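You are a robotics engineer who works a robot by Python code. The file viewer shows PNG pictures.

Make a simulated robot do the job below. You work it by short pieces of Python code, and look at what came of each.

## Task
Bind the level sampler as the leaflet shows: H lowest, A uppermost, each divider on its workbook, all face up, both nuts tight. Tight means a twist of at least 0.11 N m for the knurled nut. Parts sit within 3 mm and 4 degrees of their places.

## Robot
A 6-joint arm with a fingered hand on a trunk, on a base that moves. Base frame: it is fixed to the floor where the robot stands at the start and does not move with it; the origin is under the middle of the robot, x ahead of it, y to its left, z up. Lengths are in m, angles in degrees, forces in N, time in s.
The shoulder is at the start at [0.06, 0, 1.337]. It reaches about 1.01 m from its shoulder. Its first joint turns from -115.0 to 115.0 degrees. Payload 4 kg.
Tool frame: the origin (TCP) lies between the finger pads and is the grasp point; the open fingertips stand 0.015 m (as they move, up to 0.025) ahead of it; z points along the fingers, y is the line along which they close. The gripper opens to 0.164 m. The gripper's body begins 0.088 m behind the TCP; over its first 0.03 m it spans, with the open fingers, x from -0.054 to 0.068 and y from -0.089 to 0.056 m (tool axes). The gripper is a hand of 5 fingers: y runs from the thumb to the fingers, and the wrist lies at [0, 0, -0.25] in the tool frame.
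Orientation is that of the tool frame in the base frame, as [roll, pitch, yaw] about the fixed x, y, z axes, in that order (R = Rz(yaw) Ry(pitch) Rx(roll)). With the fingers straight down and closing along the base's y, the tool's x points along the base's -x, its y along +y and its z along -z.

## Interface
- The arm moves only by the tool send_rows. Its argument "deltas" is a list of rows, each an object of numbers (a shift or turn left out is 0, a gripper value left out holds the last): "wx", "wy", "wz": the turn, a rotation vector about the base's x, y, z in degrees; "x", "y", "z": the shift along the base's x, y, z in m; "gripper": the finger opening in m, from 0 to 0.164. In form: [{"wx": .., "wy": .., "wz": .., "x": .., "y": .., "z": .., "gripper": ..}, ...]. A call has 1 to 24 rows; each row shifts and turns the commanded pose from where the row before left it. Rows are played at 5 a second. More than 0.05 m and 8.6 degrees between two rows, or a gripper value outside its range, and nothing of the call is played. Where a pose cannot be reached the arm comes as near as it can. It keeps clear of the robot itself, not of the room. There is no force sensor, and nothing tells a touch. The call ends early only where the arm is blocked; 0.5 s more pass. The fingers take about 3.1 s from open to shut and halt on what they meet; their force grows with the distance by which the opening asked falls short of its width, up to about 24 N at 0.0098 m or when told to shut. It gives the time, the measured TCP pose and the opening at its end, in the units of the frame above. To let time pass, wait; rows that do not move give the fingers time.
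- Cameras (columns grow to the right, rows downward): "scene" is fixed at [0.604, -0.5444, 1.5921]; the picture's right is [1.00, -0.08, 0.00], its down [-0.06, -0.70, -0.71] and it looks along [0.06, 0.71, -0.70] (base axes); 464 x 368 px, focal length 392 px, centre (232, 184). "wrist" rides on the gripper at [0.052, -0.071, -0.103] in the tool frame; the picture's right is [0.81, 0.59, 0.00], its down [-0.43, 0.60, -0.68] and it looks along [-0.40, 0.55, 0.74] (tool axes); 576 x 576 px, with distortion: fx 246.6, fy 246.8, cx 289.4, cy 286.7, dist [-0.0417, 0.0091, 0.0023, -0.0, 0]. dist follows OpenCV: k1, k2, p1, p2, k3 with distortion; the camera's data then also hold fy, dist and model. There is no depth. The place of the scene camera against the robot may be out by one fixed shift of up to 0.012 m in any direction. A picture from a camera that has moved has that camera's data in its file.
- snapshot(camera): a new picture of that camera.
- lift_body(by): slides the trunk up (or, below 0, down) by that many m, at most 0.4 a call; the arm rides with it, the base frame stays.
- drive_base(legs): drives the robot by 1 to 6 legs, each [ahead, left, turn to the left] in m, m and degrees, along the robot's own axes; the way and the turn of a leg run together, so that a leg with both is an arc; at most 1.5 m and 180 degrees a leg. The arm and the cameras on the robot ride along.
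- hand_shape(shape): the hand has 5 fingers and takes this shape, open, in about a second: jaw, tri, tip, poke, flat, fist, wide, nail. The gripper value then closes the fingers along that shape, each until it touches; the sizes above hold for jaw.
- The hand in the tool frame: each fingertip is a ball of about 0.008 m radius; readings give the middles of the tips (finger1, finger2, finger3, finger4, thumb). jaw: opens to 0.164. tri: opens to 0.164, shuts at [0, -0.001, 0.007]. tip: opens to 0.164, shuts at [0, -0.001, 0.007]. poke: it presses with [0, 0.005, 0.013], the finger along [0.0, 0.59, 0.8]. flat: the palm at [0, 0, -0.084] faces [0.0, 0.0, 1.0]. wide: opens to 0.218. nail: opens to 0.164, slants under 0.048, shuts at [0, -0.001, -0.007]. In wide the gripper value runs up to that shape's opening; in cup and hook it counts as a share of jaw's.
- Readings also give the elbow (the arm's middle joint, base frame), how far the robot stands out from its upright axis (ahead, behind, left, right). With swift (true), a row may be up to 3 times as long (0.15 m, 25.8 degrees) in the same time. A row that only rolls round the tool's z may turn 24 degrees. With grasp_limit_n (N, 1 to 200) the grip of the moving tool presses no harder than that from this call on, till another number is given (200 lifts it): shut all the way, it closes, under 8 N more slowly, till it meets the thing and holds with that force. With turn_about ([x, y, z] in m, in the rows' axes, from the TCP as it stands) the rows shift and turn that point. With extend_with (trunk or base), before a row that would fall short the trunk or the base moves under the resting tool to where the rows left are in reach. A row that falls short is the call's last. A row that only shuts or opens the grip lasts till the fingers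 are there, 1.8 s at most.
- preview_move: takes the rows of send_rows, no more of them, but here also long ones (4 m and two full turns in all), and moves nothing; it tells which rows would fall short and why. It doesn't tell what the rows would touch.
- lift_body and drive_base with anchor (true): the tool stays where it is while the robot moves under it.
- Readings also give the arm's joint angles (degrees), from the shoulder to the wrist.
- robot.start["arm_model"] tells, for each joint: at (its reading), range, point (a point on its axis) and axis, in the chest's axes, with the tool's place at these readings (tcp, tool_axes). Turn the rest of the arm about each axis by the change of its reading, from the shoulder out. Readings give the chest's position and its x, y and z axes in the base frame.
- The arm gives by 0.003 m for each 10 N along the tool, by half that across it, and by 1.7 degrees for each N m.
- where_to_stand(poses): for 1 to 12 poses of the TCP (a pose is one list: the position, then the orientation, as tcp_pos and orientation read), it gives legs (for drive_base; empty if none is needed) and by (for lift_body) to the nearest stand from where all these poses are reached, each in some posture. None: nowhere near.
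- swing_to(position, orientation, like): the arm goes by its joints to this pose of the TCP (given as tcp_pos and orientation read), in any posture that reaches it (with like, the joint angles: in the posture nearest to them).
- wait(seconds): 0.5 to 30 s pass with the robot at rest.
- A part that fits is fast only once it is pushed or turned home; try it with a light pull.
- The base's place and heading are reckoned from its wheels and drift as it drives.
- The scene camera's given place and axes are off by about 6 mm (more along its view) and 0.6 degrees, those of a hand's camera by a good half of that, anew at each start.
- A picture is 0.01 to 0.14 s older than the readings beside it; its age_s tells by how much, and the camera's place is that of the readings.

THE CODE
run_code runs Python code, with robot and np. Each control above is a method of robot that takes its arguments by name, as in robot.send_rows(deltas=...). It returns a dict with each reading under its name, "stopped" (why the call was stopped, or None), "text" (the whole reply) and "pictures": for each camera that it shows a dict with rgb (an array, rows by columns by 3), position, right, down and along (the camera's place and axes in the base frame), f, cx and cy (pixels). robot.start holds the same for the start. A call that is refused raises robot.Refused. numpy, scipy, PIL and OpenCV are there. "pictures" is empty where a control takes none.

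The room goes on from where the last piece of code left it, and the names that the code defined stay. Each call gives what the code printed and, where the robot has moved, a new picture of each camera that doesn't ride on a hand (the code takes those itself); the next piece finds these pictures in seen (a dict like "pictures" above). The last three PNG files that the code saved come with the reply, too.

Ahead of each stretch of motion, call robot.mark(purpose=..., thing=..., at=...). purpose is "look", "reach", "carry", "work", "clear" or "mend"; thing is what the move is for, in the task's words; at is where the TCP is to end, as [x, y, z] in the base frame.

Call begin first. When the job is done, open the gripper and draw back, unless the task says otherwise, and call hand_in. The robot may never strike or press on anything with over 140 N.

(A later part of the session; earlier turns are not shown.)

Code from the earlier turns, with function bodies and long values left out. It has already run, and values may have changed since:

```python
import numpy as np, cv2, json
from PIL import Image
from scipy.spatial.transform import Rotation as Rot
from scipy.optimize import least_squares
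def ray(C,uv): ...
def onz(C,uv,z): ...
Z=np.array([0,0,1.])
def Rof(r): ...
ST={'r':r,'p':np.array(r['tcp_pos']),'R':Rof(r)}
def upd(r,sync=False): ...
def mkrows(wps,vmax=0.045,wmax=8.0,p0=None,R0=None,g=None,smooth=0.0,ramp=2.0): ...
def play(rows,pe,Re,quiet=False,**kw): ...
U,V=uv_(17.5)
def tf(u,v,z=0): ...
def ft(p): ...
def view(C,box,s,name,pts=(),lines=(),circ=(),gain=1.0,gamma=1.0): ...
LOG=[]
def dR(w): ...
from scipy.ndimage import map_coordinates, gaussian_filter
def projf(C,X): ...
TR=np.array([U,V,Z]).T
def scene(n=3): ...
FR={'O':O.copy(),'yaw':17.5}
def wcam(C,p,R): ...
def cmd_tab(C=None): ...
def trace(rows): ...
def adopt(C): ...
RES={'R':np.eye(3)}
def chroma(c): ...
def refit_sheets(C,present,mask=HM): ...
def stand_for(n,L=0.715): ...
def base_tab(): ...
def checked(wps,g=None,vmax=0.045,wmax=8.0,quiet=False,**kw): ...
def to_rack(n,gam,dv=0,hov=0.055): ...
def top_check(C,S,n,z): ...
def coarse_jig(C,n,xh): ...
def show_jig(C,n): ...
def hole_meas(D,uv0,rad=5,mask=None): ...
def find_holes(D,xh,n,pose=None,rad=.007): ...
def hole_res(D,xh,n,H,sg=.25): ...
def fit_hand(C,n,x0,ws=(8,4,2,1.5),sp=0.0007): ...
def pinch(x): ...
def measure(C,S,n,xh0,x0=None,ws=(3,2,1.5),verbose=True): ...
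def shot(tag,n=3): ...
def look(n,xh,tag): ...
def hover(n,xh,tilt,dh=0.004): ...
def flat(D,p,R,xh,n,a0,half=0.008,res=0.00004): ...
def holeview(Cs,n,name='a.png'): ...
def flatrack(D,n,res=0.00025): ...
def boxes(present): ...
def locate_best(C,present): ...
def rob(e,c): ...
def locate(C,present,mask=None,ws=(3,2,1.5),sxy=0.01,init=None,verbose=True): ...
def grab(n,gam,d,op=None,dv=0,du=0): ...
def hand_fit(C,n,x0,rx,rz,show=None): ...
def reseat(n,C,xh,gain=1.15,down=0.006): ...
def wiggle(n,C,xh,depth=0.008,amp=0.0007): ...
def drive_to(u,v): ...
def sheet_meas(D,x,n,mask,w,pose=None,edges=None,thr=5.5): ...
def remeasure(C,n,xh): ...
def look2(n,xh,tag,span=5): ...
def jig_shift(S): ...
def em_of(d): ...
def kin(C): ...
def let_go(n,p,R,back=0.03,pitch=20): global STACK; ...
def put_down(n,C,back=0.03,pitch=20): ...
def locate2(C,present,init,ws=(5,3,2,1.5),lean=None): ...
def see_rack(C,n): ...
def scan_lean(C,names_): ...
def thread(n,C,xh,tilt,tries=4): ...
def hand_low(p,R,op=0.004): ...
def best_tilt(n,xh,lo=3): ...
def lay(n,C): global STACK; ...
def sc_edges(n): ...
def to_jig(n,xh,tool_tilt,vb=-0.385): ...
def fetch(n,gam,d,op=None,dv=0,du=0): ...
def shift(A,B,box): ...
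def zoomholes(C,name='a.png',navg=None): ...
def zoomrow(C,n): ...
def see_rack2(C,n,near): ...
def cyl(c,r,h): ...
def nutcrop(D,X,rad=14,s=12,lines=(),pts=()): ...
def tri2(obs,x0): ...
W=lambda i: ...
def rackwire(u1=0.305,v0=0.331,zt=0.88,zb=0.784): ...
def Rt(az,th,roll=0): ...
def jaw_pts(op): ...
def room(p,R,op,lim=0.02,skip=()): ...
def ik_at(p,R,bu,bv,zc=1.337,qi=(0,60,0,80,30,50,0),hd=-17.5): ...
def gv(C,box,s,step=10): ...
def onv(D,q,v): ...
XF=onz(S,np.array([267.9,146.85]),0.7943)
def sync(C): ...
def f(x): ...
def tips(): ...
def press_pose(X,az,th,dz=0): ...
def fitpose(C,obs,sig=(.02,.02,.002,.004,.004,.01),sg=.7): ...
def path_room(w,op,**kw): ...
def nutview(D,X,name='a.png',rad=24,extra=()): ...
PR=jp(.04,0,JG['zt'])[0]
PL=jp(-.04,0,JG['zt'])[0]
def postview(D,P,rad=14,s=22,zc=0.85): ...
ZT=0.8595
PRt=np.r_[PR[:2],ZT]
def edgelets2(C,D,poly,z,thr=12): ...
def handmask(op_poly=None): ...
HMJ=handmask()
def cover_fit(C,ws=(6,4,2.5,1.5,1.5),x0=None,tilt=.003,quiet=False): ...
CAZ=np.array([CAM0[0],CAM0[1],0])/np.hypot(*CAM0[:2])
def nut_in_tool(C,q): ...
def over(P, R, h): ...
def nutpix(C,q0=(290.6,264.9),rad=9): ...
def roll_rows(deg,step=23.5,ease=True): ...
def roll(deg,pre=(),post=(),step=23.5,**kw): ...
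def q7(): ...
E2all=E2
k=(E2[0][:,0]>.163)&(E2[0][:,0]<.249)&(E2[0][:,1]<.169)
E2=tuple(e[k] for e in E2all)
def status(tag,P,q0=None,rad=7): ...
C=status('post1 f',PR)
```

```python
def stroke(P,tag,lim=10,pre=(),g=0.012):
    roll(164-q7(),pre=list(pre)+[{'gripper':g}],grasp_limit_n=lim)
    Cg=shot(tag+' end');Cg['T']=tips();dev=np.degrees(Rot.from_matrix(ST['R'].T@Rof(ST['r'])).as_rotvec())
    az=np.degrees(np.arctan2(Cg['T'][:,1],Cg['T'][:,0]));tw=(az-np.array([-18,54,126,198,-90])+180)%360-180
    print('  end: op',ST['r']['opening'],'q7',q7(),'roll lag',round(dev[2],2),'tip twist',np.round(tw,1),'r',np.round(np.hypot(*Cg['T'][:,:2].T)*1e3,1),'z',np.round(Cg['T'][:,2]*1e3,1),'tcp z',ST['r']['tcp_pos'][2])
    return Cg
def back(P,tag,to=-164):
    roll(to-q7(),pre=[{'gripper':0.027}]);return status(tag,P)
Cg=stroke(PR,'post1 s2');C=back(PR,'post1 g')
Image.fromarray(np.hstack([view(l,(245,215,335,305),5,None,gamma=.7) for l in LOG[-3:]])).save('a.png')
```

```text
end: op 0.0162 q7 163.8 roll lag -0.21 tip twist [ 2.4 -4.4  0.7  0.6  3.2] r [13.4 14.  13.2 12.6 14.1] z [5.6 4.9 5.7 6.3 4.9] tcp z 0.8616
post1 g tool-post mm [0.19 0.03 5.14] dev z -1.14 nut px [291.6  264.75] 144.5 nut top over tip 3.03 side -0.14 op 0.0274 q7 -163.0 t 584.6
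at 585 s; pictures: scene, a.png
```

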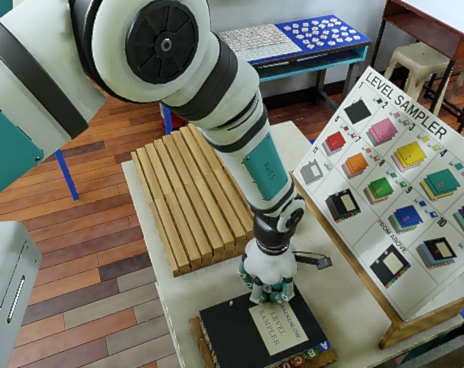

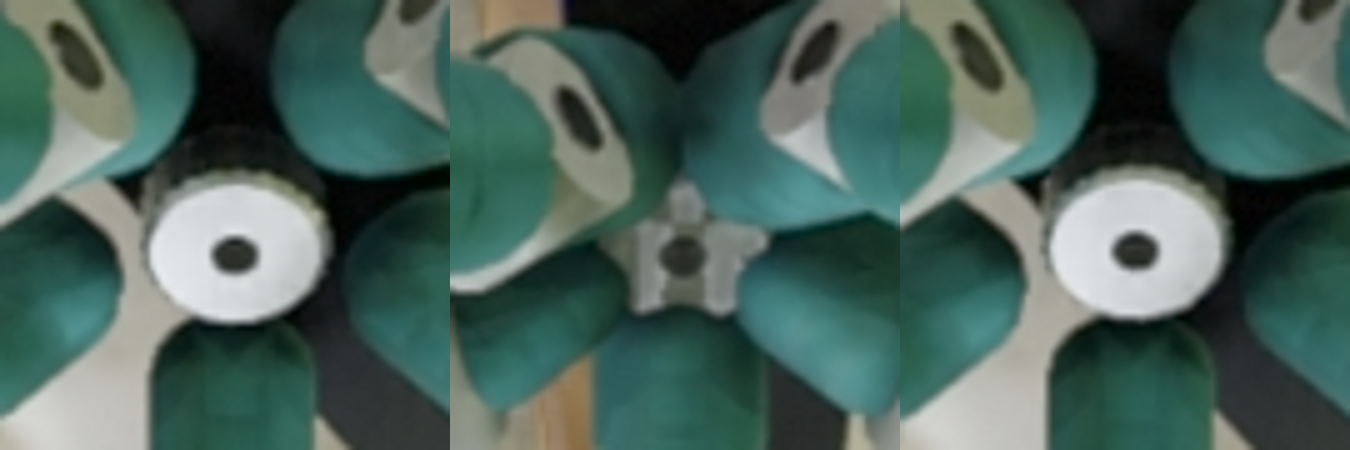

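```python
for k in range(2):
    Cg=stroke(PR,'post1 s%d'%(3+k));C=back(PR,'post1 h%d'%k)
L=[l for l in LOG if l['tag'] in('post1 f','post1 g','post1 h0','post1 h1')]
Image.fromarray(np.hstack([view(l,(262,225,322,295),6,None,gamma=.55) for l in L])).save('a.png')
```

```text
end: op 0.0184 q7 164.0 roll lag 0.09 tip twist [-0.8 -2.1  4.7  7.1  0. ] r [15.5 15.4 16.  15.3 15. ] z [6.  4.7 4.5 4.9 5.7] tcp z 0.8596
post1 h0 tool-post mm [ 0.23 -0.52  5.59] dev z -0.69 nut px [290.85 263.75] 112.6 nut top over tip 2.15 side -0.19 op 0.0273 q7 -164.8 t 593.8
  end: op 0.0179 q7 163.5 roll lag -0.01 tip twist [-1.   0.1  1.  -1.9 -1.6] r [13.9 13.8 13.3 13.  14.4] z [5.2 5.3 5.1 4.2 5. ] tcp z 0.8604
post1 h1 tool-post mm [-0.75  0.72  5.44] dev z -0.84 nut px [291.6 262.5] 91.2 nut top over tip 2.91 side -0.09 op 0.0274 q7 -163.3 t 602.8
at 603 s; pictures: scene, a.png
```

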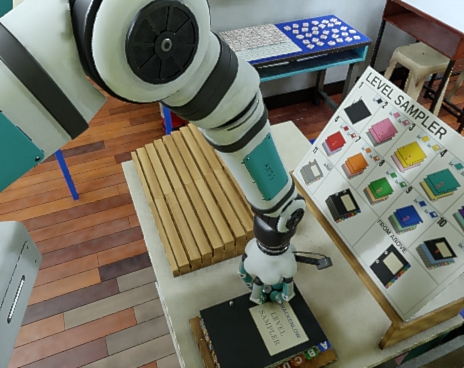

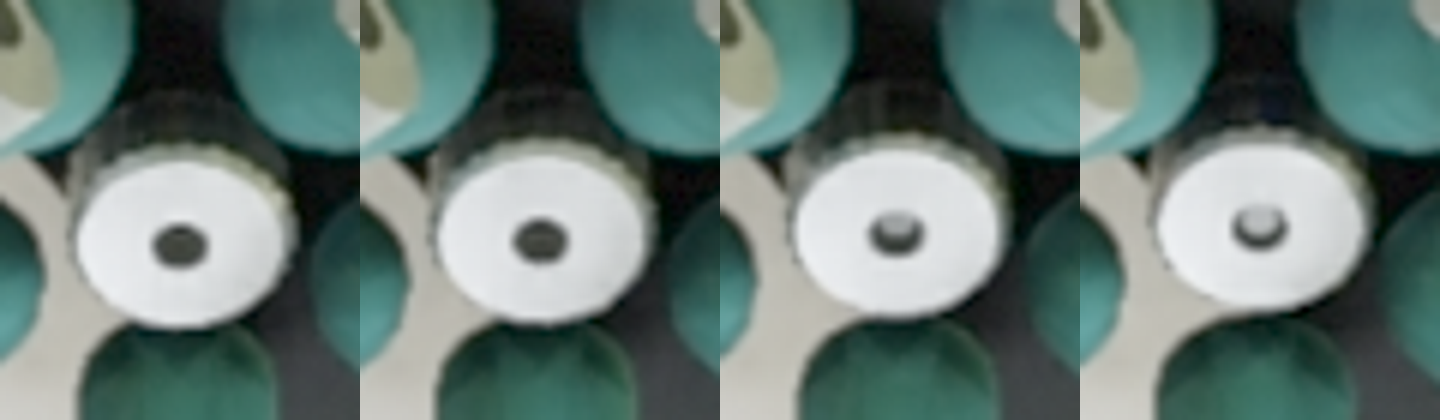

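```python
Cg=stroke(PR,'post1 s5');C=back(PR,'post1 h2')
L=[l for l in LOG if l['tag'] in('post1 h0','post1 h1','post1 h2')]
Image.fromarray(np.hstack([view(l,(262,225,322,295),6,None,gamma=.9) for l in L+[Cg]])).save('a.png')
```

```text
end: op 0.0182 q7 164.1 roll lag 0.39 tip twist [13.   9.  -0.7  1.4 -3. ] r [11.5 11.9 11.8 12.9 11.4] z [3.4 3.8 3.5 3.9 3.5] tcp z 0.8673
post1 h2 tool-post mm [-1.02  0.27  5.33] dev z -0.94 nut px [290.6  262.25] 84.1 nut top over tip 2.54 side -0.08 op 0.0266 q7 -164.4 t 611.5
at 611 s; pictures: scene, a.png
```

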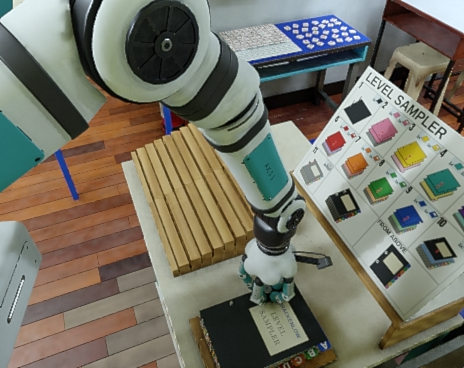

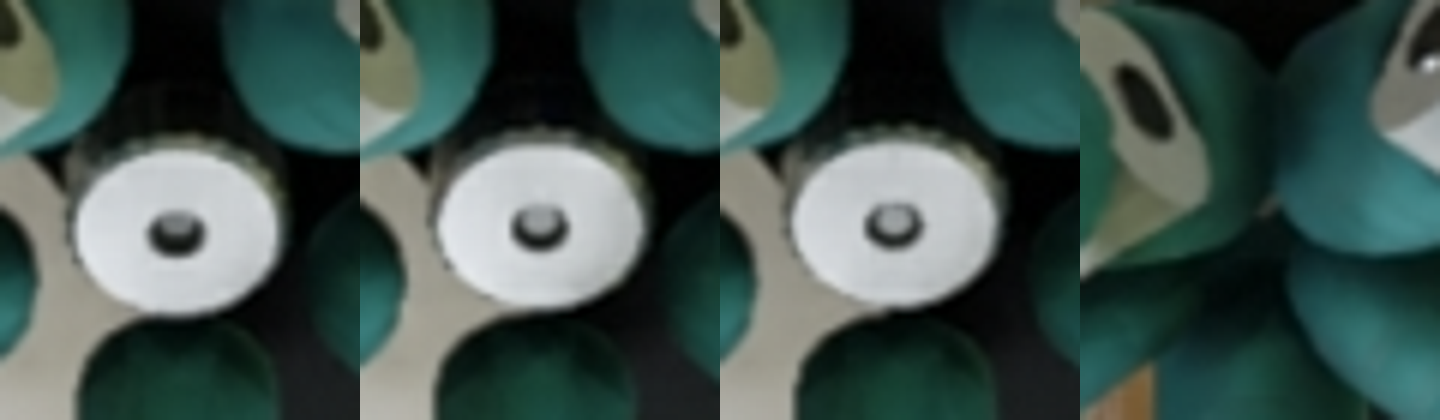

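```python
def topface(C,q0=None):
    """centre of the nut's flat top (bright disc) and of the post tip, in px"""
    g=C['rgb'].mean(2);c=C['q'] if q0 is None else q0;t=np.linspace(0,2*np.pi,72,endpoint=False);rs=np.arange(12,21,.1);P=[]
    for a in t:
        pr=map_coordinates(g,[c[1]+.8*rs*np.sin(a),c[0]+rs*np.cos(a)],order=1);i=np.argmin(np.gradient(gaussian_filter(pr,3)));P.append([c[0]+rs[i]*np.cos(a),c[1]+.8*rs[i]*np.sin(a)])
    (x,y),(a,b),th=cv2.fitEllipse(np.array(P,np.float32));return np.array([x,y]),max(a,b)
def unwrap(C,P,z,c=None):
    D=wcam(C,*C['pose']);c=onz(D,topface(C)[0],z) if c is None else c;th=np.radians(np.arange(0,360,.5));rr=np.arange(.0075,.0125,.0001)
    T_,R_=np.meshgrid(th,rr);X=c+np.stack([R_*np.cos(T_),R_*np.sin(T_),-np.clip(R_-.0092,0,1)*.8],-1).reshape(-1,3);q=projf(D,X).astype(np.float32)
    return cv2.remap(C['rgb'].astype(np.float32),q[:,0].reshape(T_.shape),q[:,1].reshape(T_.shape),cv2.INTER_CUBIC)
L=[l for l in LOG if l['tag'] in('post1 f','post1 g','post1 h0','post1 h1','post1 h2')];ims=[]
for l in L:
    c,w=topface(l);u_=unwrap(l,PR,0.861);ims.append(u_);g=u_[20:28].mean((0,2));g=g-gaussian_filter(g,20,mode='wrap');F=np.fft.rfft(g);k=np.argsort(-np.abs(F[12:60]))[:3]+12
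    im=l['rgb'].mean(2);ys=np.arange(-5,5.01,.5);print(l['tag'],np.round(c,2),round(w,2),k,np.round(np.abs(F[k])),'phase deg',round(-np.degrees(np.angle(F[k[0]]))/k[0],1),np.round(map_coordinates(im,[c[1]+ys,c[0]+0*ys],order=1)).astype(int).tolist())
Image.fromarray(np.clip(255*(np.clip(np.vstack(ims),0,255)/255)**.6,0,255).astype(np.uint8)).resize((1440,750),Image.BICUBIC).save('a.png')
```

```text
post1 f [291.87 264.91] 34.81 [23 24 16] [1868. 1082.  776.] phase deg -4.2 [208, 206, 203, 155, 97, 58, 22, 21, 27, 26, 23, 21, 21, 21, 21, 22, 23, 46, 73, 118, 166]
post1 g [291.74 264.19] 34.04 [22 24 23] [1263. 1094. 1049.] phase deg 2.6 [196, 196, 176, 127, 82, 45, 21, 19, 20, 24, 26, 22, 20, 20, 20, 19, 26, 46, 76, 122, 159]
post1 h0 [291.05 263.21] 33.7 [23 25 20] [1580. 1133.  835.] phase deg 7.1 [197, 194, 182, 159, 137, 120, 111, 111, 109, 106, 91, 63, 40, 27, 19, 19, 30, 58, 97, 151, 187]
post1 h1 [291.61 262.25] 33.66 [12 23 25] [1470. 1276. 1215.] phase deg 11.2 [199, 193, 182, 166, 155, 148, 145, 144, 145, 145, 140, 128, 104, 69, 44, 27, 32, 58, 96, 147, 180]
post1 h2 [290.93 261.75] 34.17 [23 22 24] [1527.  905.  899.] phase deg -7.8 [195, 188, 176, 159, 136, 129, 139, 144, 146, 148, 150, 146, 137, 113, 74, 50, 41, 55, 92, 128, 165]
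at 611 s; pictures: a.png
```

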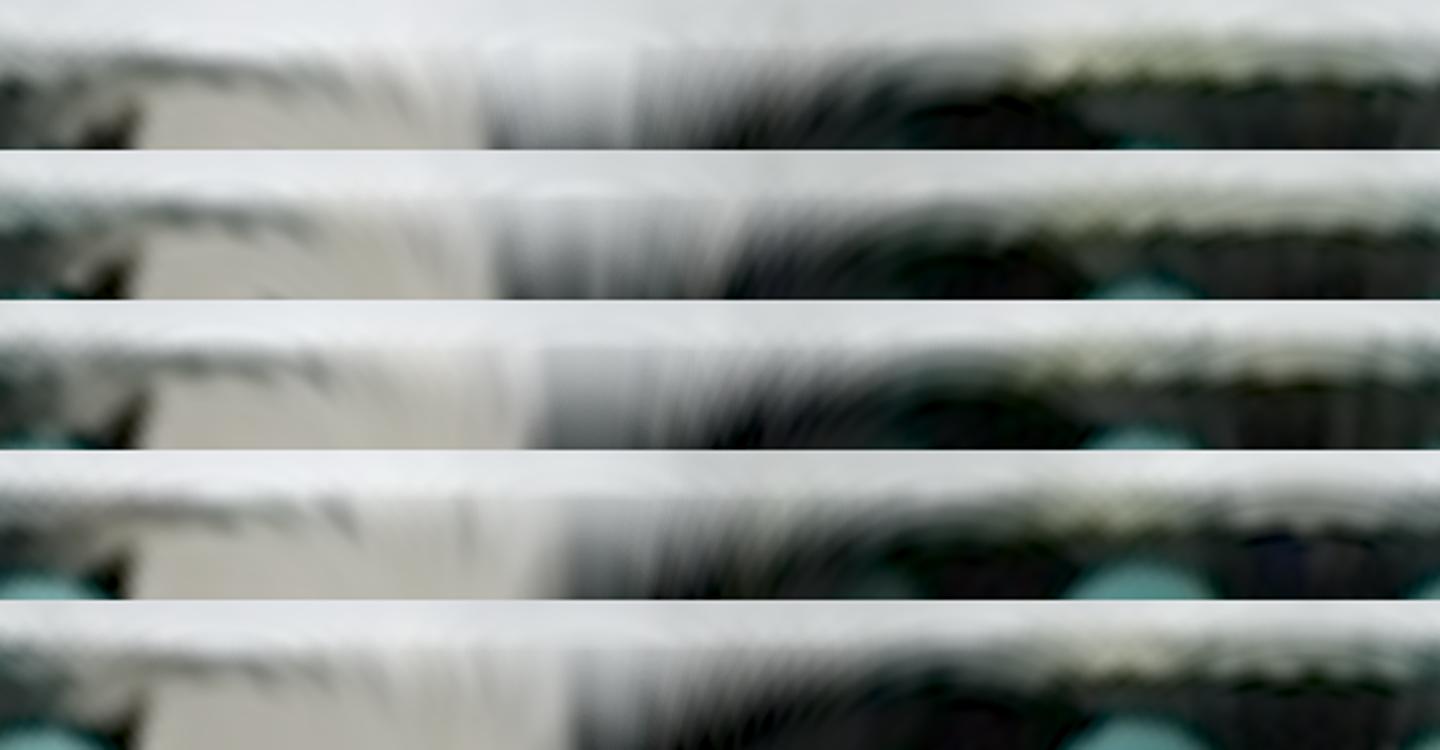

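```python
def knurl(C,P,z=0.861):
    u_=unwrap(C,P,z);a=C['pose'][1]@CAZ;a0=np.degrees(np.arctan2(a[1],a[0]));th=np.arange(0,360,.5);w=np.exp(-(((th-a0+180)%360-180)/40)**4)
    g=(u_[22:33].clip(0,255)**.6).mean((0,2));g=g-gaussian_filter(g,12,mode='wrap');F=(g*w*np.exp(-24j*np.radians(th))).sum()/w.sum()
    return round(float(-np.degrees(np.angle(F))/24),1),round(float(abs(F)),2)
def tipedge(C):
    c,w=topface(C);im=C['rgb'].mean(2);ys=np.arange(-1,4.01,.05);pr=map_coordinates(im,[c[1]+ys,c[0]+0*ys],order=1);i=np.argmin(np.gradient(gaussian_filter(pr,6)));return round(float(ys[i]),2)
print([(knurl(l,PR),tipedge(l)) for l in L])
def yaw_of(C):
    C['fy_']=cover_fit(C,ws=(4,3,2,1.5,1.5),tilt=.002,quiet=True);return np.round(C['x'][:3]*1e3,2),round(float(np.degrees(C['x'][5])),2)
def twist(): 
    T=tips();az=np.degrees(np.arctan2(T[:,1],T[:,0]));return np.round((az-np.array([-18,54,126,198,-90])+180)%360-180,1),np.round(np.hypot(*T[:,:2].T)*1e3,1),np.round(T[:,2]*1e3,1)
play([{'z':-0.003},{'gripper':0.008}],ST['p']-Z*0.003,ST['R'],quiet=True,grasp_limit_n=18);Ca=shot('tight1 a');print('closed',ST['r']['opening'],twist(),ST['r']['tcp_pos'],yaw_of(Ca))
roll(37.5,step=9);Cb=shot('tight1 b');print('turned',ST['r']['opening'],twist(),ST['r']['tcp_pos'],ST['r']['orientation'],yaw_of(Cb))
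upd(robot.send_rows(deltas=[{'gripper':0.027}]));C=status('tight1 c',PR);print('open',ST['r']['orientation'],yaw_of(C),knurl(C,PR),tipedge(C))
Image.fromarray(np.hstack([view(l,(245,215,335,305),4,None,gamma=.7) for l in LOG[-4:]])).save('a.png')
```

```text
[((-5.9, 0.45), -0.35), ((-0.2, 0.37), 0.4), ((4.6, 0.48), 0.35), ((-3.8, 0.41), 1.25), ((5.3, 0.48), 1.75)]
closed 0.0115 (array([-0.2, -1.1,  0.4, -1.1,  2.1]), array([16. , 15.4, 16. , 16.2, 16.1]), array([7.2, 8.4, 7.8, 7.2, 8.3])) [0.7123, -0.0988, 0.8625] (array([-0.82, -0.3 ,  2.15]), 0.19)
turned 0.016 (array([-22.6, -23. , -20.5, -19.4,   1.4]), array([12. , 11.1, 11.6, 12.4, 12.3]), array([3.8, 4.6, 3.7, 4.5, 3.2])) [0.712, -0.0992, 0.86] [179.7, -0.1, -104.9] (array([-0.8 , -0.06,  0.47]), 0.98)
tight1 c tool-post mm [-1.32  0.43  3.75] dev z 0.48 nut px [290.1 264.5] 67.4 nut top over tip 2.74 side -0.55 op 0.0284 q7 -127.1 t 615.5
open [179.9, -0.3, -105.2] (array([-1.35,  0.13,  0.48]), 0.77) (7.2, 0.04) 1.45
at 615 s; pictures: scene, a.png
```

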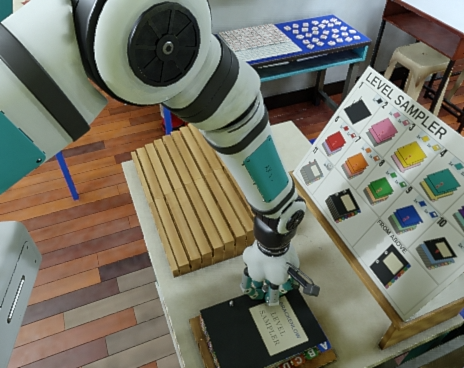

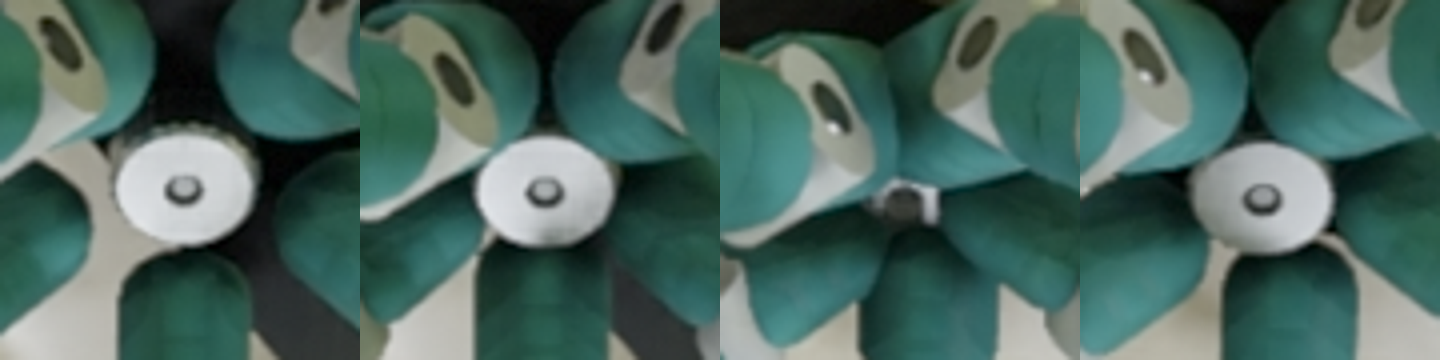

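```python
def relrot(A,B,show=None):
    """small camera motion between two pictures, from points off the hand and off the book"""
    a=np.clip(A['rgb'].mean(2),0,255).astype(np.uint8);b=np.clip(B['rgb'].mean(2),0,255).astype(np.uint8)
    m=(~cv2.dilate(HMJ.astype(np.uint8),np.ones((25,25),np.uint8)).astype(bool)).astype(np.uint8)
    pts=cv2.goodFeaturesToTrack(a,300,0.004,5,mask=m);p2,st,err=cv2.calcOpticalFlowPyrLK(a,b,pts,None,winSize=(13,13),maxLevel=2);k=st.ravel()==1;p1=pts[k,0].astype(float);p2=p2[k,0].astype(float)
    p,R=A['pose'];D=wcam(A,p,R);X=[];book=[]
    for q in p1:
        o,d=ray(D,q);x=o+d*(0.85-o[2])/d[2] if d[2]<-.02 else o+d*2;onb=(.068<x[0]<.286 and .03<x[1]<.204);book.append(onb)
        if not onb:
            x=o+d*(0.80-o[2])/d[2] if d[2]<-.05 else o+d*2
            if not(0.0<x[0]<.62 and -.02<x[1]<.8): x=o+d*1.3
        X.append(x)
    X=np.array(X);book=np.array(book);out={}
    for nm,kk in(('room',~book),('book',book)):
        if kk.sum()<8: continue
        so=least_squares(lambda x:np.r_[(projf(wcam(A,p+x[:3],dR(x[3:])@R),X[kk])-p2[kk]).ravel()/.15,x/[.002,.002,.002,.005,.005,.05]],np.zeros(6),loss='cauchy',x_scale=.01)
        out[nm]=(int(kk.sum()),np.round(so.x[:3]*1e3,2).tolist(),np.round(np.degrees(so.x[3:]),3).tolist(),round(float(np.median(np.abs(so.fun)))*.15,2))
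    return out
print(relrot(Cb,C))
Image.fromarray(np.hstack([view(l,(0,0,576,480),1.25,None) for l in (Cb,C)])).save('a.png')
for l in (Ca,Cb,C): print(l['r']['joint angles'],l['r']['orientation'],np.round(np.array(l['r']['fingertips'])*1e3,1).tolist())
```

```text
{'room': (48, [-0.68, 1.48, -1.55], [0.116, -0.019, -0.098], 1.32), 'book': (171, [-0.55, 0.2, 0.02], [-0.017, -0.122, -0.212], 0.09)}
[-36.3, 62.7, 0.0, 92.3, 0.1, 25.3, -164.2] [179.7, -0.1, -67.9] [[15.2, -5.0, 7.2], [9.3, 12.3, 8.4], [-9.5, 12.9, 7.8], [-15.5, -4.7, 7.2], [0.6, -16.1, 8.3]]
[-36.2, 62.9, 0.0, 92.3, 0.4, 24.9, -127.6] [179.7, -0.1, -104.9] [[9.1, -7.8, 3.8], [9.5, 5.7, 4.6], [-3.1, 11.2, 3.7], [-12.4, 0.3, 4.5], [0.3, -12.3, 3.2]]
[-36.2, 62.9, 0.0, 92.3, 0.3, 24.9, -127.1] [179.9, -0.3, -105.2] [[14.9, -9.2, 3.7], [13.4, 10.9, 3.1], [-7.4, 15.6, 3.8], [-17.9, -1.6, 5.0], [-0.8, -18.1, 3.5]]
at 615 s; pictures: a.png
```

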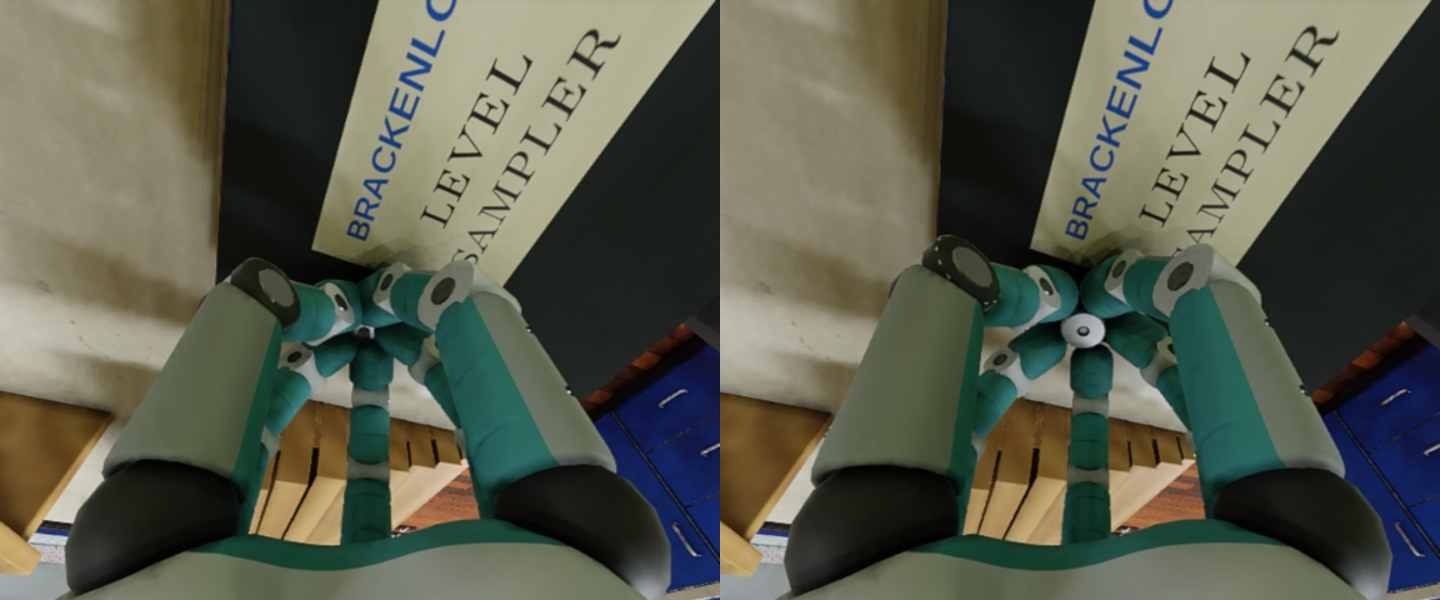

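```python
play([{'z':0.001,'gripper':0.005},{},{}],ST['p']+Z*0.001,ST['R'],quiet=True,grasp_limit_n=200);Ca=shot('tight1 d');print('closed',ST['r']['opening'],twist(),ST['r']['tcp_pos'],q7(),yaw_of(Ca))
roll(60,step=10);Cb=shot('tight1 e');print('turned',ST['r']['opening'],twist(),ST['r']['tcp_pos'],q7(),yaw_of(Cb))
robot.mark(purpose='clear',thing='knurled nut (near)',at=(ST['p']+Z*0.02).tolist())
play([{'gripper':0.03},{'z':0.003},{'z':0.004}],ST['p']+Z*0.007,ST['R'],quiet=True);C=status('tight1 f',PR,(291,257));print('open',twist(),q7(),yaw_of(C),tipedge(C))
Image.fromarray(np.hstack([view(l,(245,215,335,305),4,None,gamma=.7) for l in LOG[-4:]])).save('a.png')
```

```text
closed 0.0159 (array([-0.4, -0.5, -0.1, -1.9, -1.2]), array([14.9, 13.9, 14.3, 14.1, 14.7]), array([5.8, 6.1, 6.2, 6.1, 7.1])) [0.7116, -0.099, 0.8605] -126.9 (array([-0.8 , -0.1 ,  0.87]), 0.67)
turned 0.0154 (array([-49.5, -57.1, -54.6, -47.6,  -1.7]), array([10.2,  9.2, 11.6, 12.8, 10. ]), array([2.5, 2.1, 2.2, 2.9, 3.9])) [0.7109, -0.1003, 0.8564] -65.7 (array([ 0.29, -0.88, -2.2 ]), 0.4)
tight1 f tool-post mm [-0.63  0.88 11.03] dev z -0.25 nut px [289.75 256.5 ] 29.2 nut top over tip 1.99 side -0.26 op 0.0311 q7 -66.6 t 620.0
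open (array([ 2.1, -0.1, -2.1, -0.9, -0.5]), array([23.3, 23.3, 23.5, 22.8, 24.1]), array([6.4, 6.5, 6.3, 6. , 6. ])) -66.6 (array([-0.67,  0.58, -0.25]), 0.61) 3.45
at 620 s; pictures: scene, a.png
```

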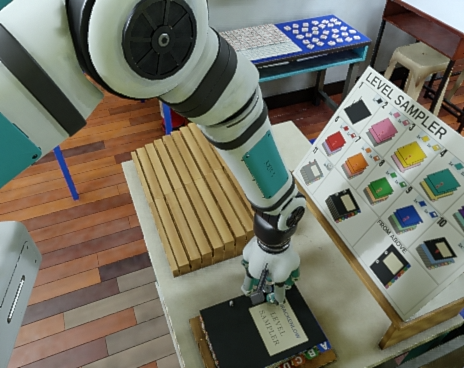

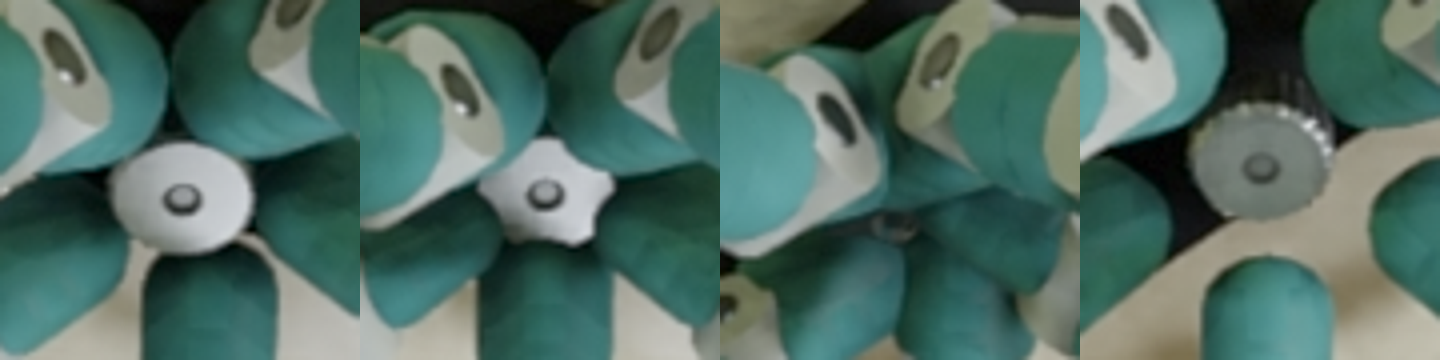

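```python
robot.mark(purpose='work',thing='knurled nut (near)',at=(ST['p']-Z*0.0065).tolist())
play([{'z':-0.004},{'z':-0.0025},{'gripper':0.008},{}],ST['p']-Z*0.0065,ST['R'],quiet=True,grasp_limit_n=8.0)
def rep(tag):
    l=shot(tag);y=yaw_of(l);tw=twist();print(tag,'op',ST['r']['opening'],'twist',tw[0],'r',tw[1],'z',tw[2],'q7',q7(),'yaw',ST['r']['orientation'][2],'fit',y);return l
Ca=rep('tight1 g')
roll(20,step=10);Cb=rep('tight1 h')
roll(16,step=8);Cc=rep('tight1 i')
Image.fromarray(np.hstack([view(l,(245,215,335,305),5,None,gamma=.7) for l in LOG[-3:]])).save('a.png')
```

```text
tight1 g op 0.0139 twist [-0.9 -1.7  2.   1.5  0. ] r [14.8 13.4 15.1 15.  13.7] z [6.  5.4 6.5 6.2 6.2] q7 -66.6 yaw -165.3 fit (array([-0.83,  0.73,  0.56]), 0.65)
tight1 h op 0.0136 twist [-11.  -10.9  -9.8  -6.2   1.3] r [14.9 12.9 14.  14.2 13.2] z [6.4 5.4 5.5 6.1 5.7] q7 -46.9 yaw 174.9 fit (array([-0.4 ,  0.59,  0.46]), 0.78)
tight1 i op 0.0141 twist [28.7  5.8 -7.1 -0.8  1.9] r [15.1 12.7 14.1 14.5 15.2] z [5.4 5.9 5.6 7.1 6. ] q7 -31.1 yaw 159.1 fit (array([0.23, 2.44, 0.25]), 1.19)
at 624 s; pictures: scene, a.png
```

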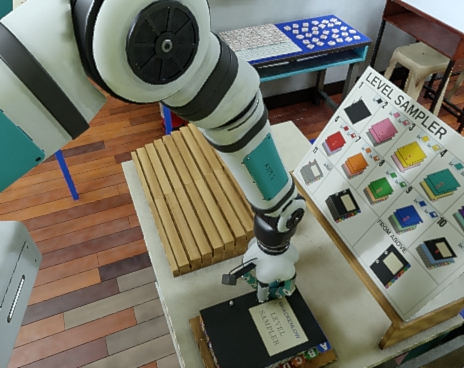

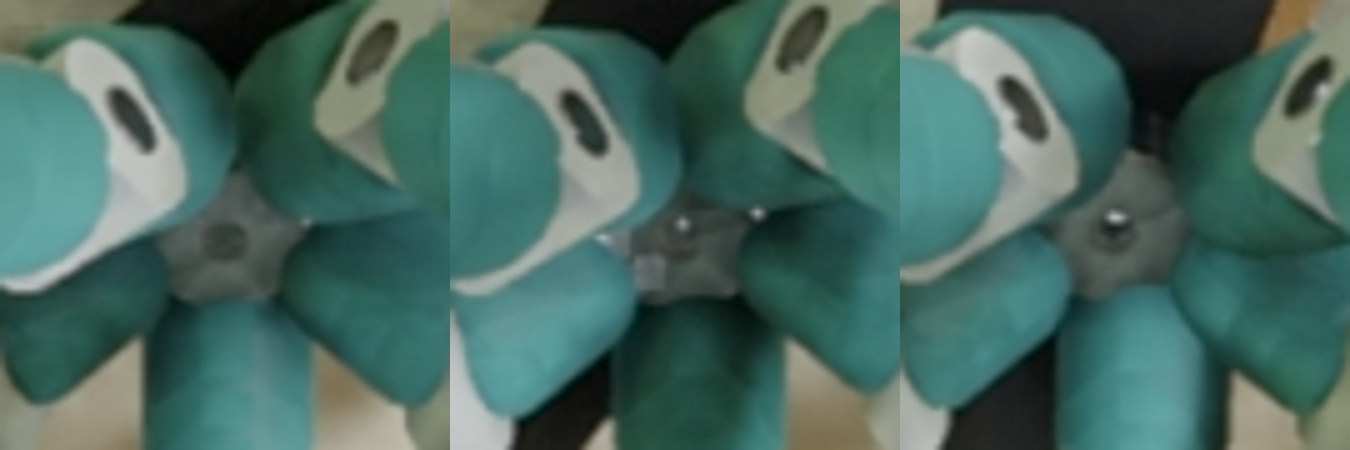

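```python
robot.mark(purpose='clear',thing='knurled nut (near)',at=(ST['p']+Z*0.02).tolist())
play([{'gripper':0.032},{'z':0.001}],ST['p']+Z*0.001,ST['R'],quiet=True);C=rep('tight1 j')
print(relrot(Cc,C))
Image.fromarray(np.hstack([view(l,(0,0,576,480),1.25,None) for l in (Cc,C)])).save('a.png')
C['q']=np.array([290.5,262.]);print(topface(C),tipedge(C))
Image.fromarray(view(C,(255,225,325,295),12,None,gamma=.8)).save('b.png')
```

```text
tight1 j op 0.0333 twist [ 0.2  2.8  0.9 -1.5 -2.3] r [15.  14.2 14.6 18.3 17.8] z [2.1 2.6 2.2 3.8 3. ] q7 -30.7 yaw 158.7 fit (array([-0.74,  1.52,  0.01]), 0.85)
{'room': (119, [-1.24, -1.54, 0.41], [-0.031, 0.125, -0.392], 0.41), 'book': (152, [-0.91, -0.98, -0.12], [-0.225, 0.158, -0.287], 0.39)}
(array([288.9654, 261.0181]), 36.34357452392578) 3.5
at 626 s; pictures: scene, a.png, b.png
```

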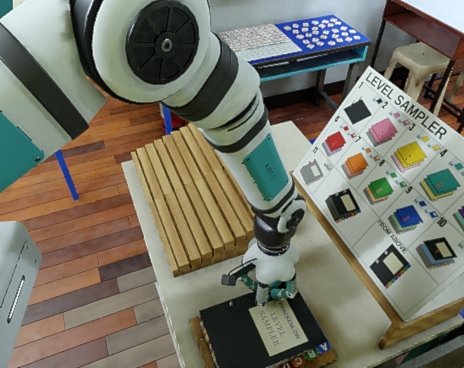

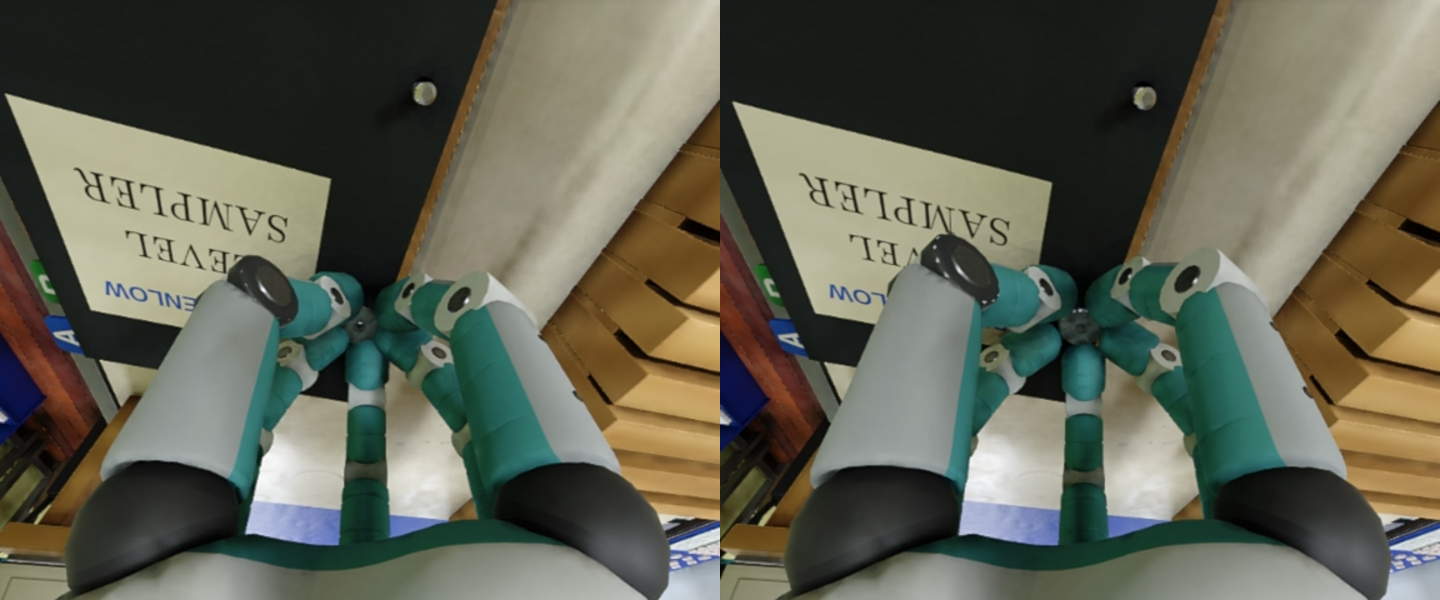

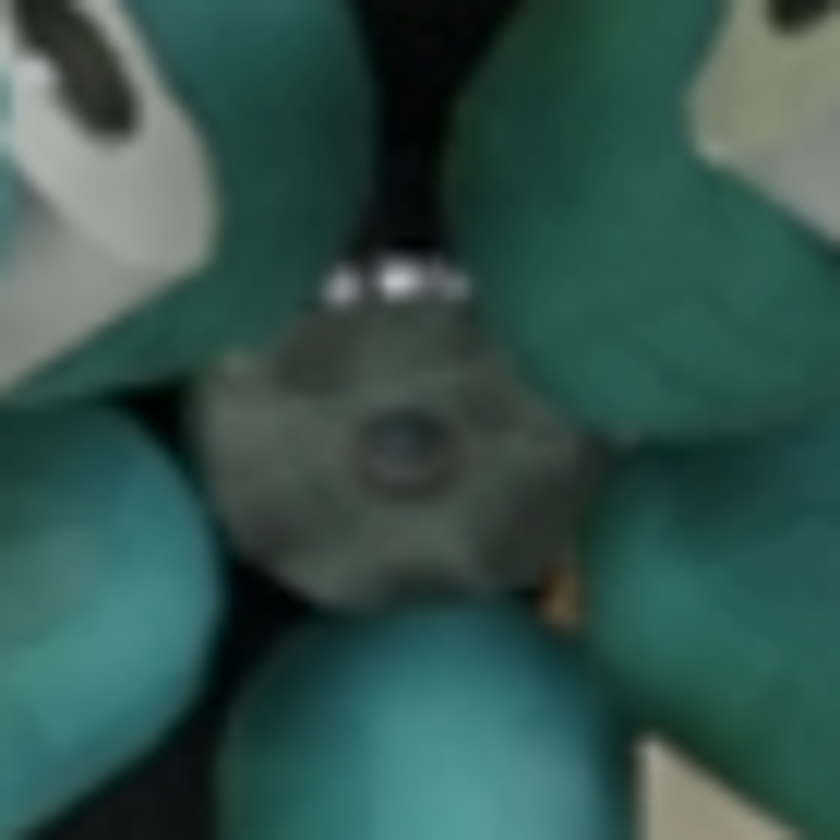

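```python
S=scene(2)
for nm,q in dict(blue_leg=(76,197),blue_leg2=(57,115),blue_leg3=(142,101),table_corner=(122,163)).items(): print(nm,np.round(onz(S,np.array(q,float),0.004 if 'leg' in nm else .784),2))
Rf=Rt(295,0)
for bu,bv,zc in((-.325,.56,1.16),(-.325,.60,1.16),(-.325,.60,1.19),(-.33,.62,1.15),(-.32,.58,1.17)):
    print(bu,bv,zc,[(np.round(q[[0,1,3,4,5,6]]).astype(int).tolist(),round(float(e),4)) for q,e in (ik_at(np.r_[XF[:2]+[.01,.01],z],Rf,bu,bv,zc,qi=(0,80,0,40,0,60,-100)) for z in(.797,.89))],np.round(ik_at(np.r_[PL[:2],.865],Rf,bu,bv,zc,qi=(0,60,0,80,0,40,-150))[0][[0,1,3,4,5,6]]).astype(int).tolist())
print(robot.where_to_stand(poses=[list(tf(XF[0],XF[1],.80))+list(Rot.from_matrix(TR@Rf).as_euler('xyz',degrees=True))])['text'][:400]);print(base_tab(),ST['r']['robot x, y, heading'],FR)
l=LOG[156];view(l,(0,0,400,330),3,'a.png');view(LOG[147],(0,0,576,400),2,'b.png');
```

```text
blue_leg [-0.24  1.52  0.  ]
blue_leg2 [-0.27  2.37  0.  ]
blue_leg3 [0.32 2.33 0.  ]
table_corner [0.02 0.78 0.78]
-0.325 0.56 1.16 [([-28, 93, 11, 0, 76, -104], 0.0004), ([-28, 77, 28, 0, 75, -104], 0.0)] [24, 40, 101, 0, 38, -156]
-0.325 0.6 1.16 [([-25, 85, 25, 0, 69, -107], 0.0), ([-25, 74, 34, 0, 72, -107], 0.0)] [27, 43, 95, 0, 41, -159]
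-0.325 0.6 1.19 [([-25, 94, 13, 0, 73, -107], 0.0), ([-25, 77, 33, 0, 71, -107], 0.0)] [27, 47, 95, 0, 39, -159]
-0.33 0.62 1.15 [([-23, 85, 24, 0, 71, -109], 0.0), ([-23, 74, 32, 0, 74, -109], 0.0)] [28, 44, 92, 0, 44, -160]
-0.32 0.58 1.17 [([-27, 86, 26, 0, 68, -106], 0.0), ([-27, 74, 35, 0, 71, -106], 0.0)] [26, 43, 99, 0, 38, -158]
legs: None
by: None
[-0.3494  0.0402  0.0032] [0.2299, -0.4305, 1.8] {'O': array([ 0.5724, -0.3506, -0.0032]), 'yaw': np.float64(19.688732197677385)}
at 626 s; pictures: scene, a.png, b.png
```

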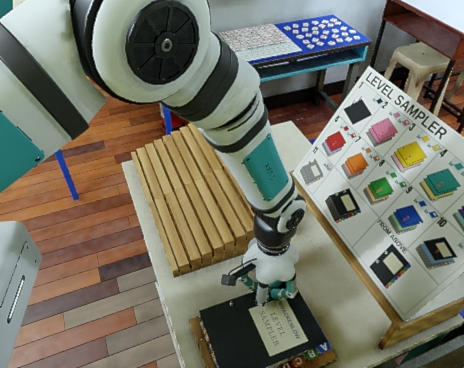

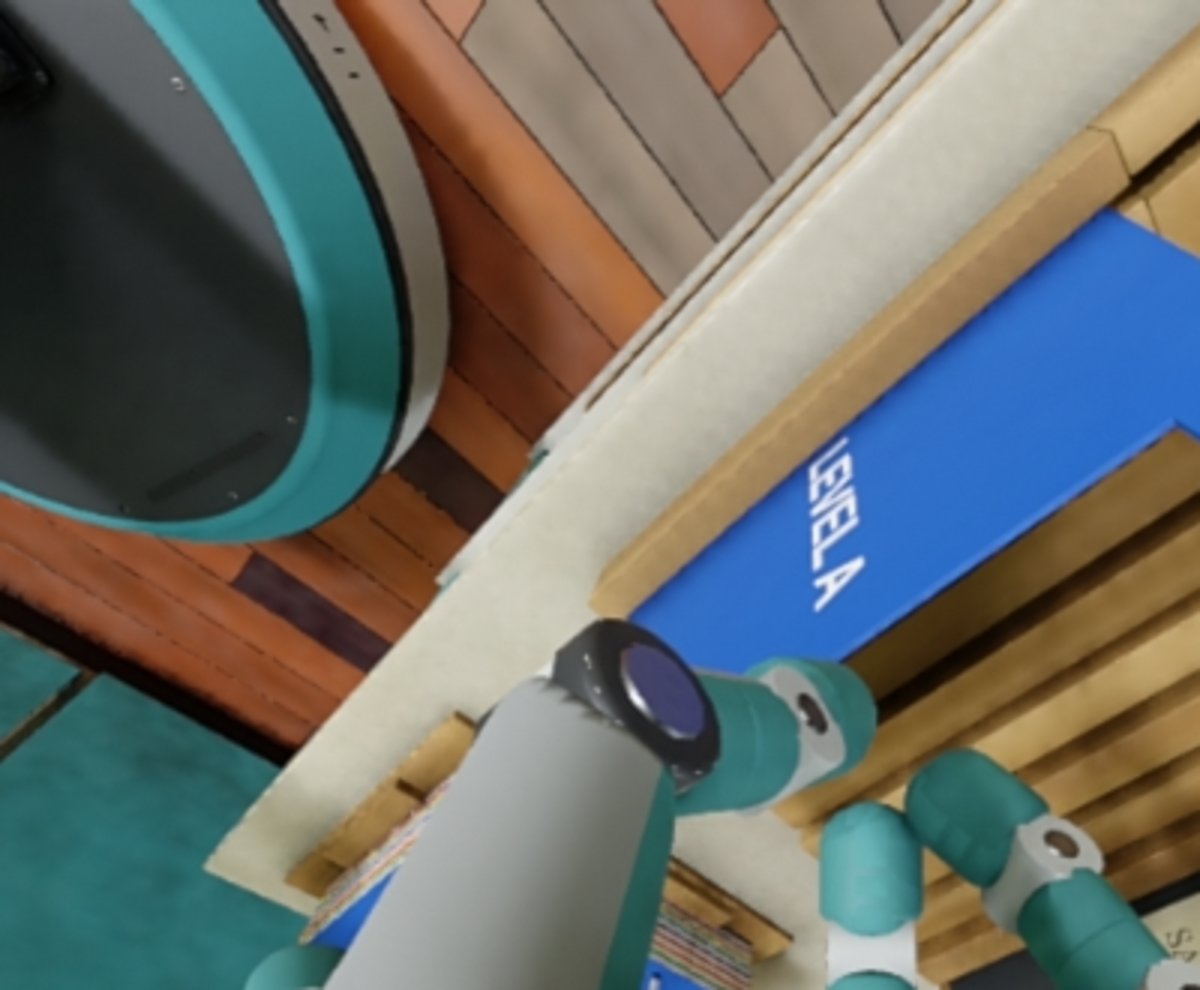

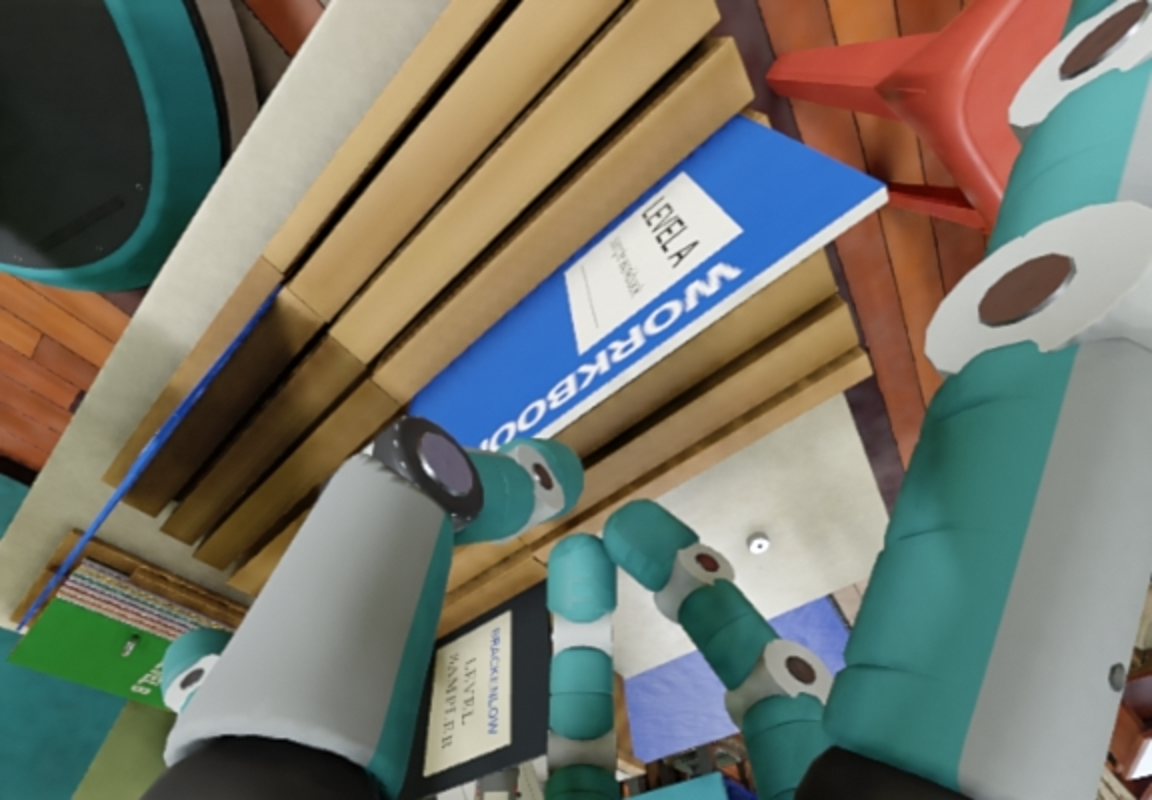

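```python
adopt(C);RES['R']=np.eye(3);C_n1=C
robot.mark(purpose='reach',thing='knurled nut (far)',at=tf(XF[0],XF[1],0.80).tolist())
b=base_tab();BU,BV=-0.329,0.63;DZ=0.187
pe=tf(0.36,0.66,0.945+DZ)-(BU-b[0])*U-(BV-b[1])*V;print(ft(pe))
p1=ST['p']+Z*0.035
rows,_,_=mkrows([(p1,None,.4),(pe,TR@Rf)]);print(trace(rows)[::3])
checked([(p1,None,.4),(pe,TR@Rf)],g=0.036,quiet=True);Cn=shot('leave1')
drive_to(BU,BV)
r=upd(robot.lift_body(by=-DZ));ST['p']=ST['p']-Z*DZ;print(r['chest position'],r['tcp_pos'],ST['p'],r['stopped'])
C=shot('nut2 a');sync(C);C['S']=scene();D=wcam(C,*cmd_tab(C));print(cmd_tab(C)[0],tips())
view(D,(0,0,576,576),2,'a.png',lines=cyl(XF-[0,0,.01],.01,.01)+[[(0.3,0.776,.784),(0.603,0.776,.784),(0.603,0.5,.784)],[(0.3065,0.4,.8855),(0.3065,0.563,.8855)]]);
```

```text
[0.3411 0.0633 1.132 ]
[[ -36   62   93    0   25  -31]
 [ -34   56   95    0   29  -39]
 [ -29   49   93    0   39  -67]
 [ -24   45   86    0   49  -93]
 [ -21   44   79    0   57 -111]]
drove [-0.157  0.576  0.   ] base [-0.33    0.6302] t 633.7
[0.0532, 0.1451, 1.1506] [0.6944, 0.3991, 0.9419] [0.6936 0.392  0.9418] None
[0.3618 0.6681 0.9446] [[ 0.0247 -0.0083  0.0074]
 [ 0.0146  0.0226  0.0055]
 [-0.0155  0.0224  0.0068]
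 [-0.0256 -0.0078  0.0067]
 [-0.0004 -0.0255  0.0073]]
at 637 s; pictures: scene, a.png
```

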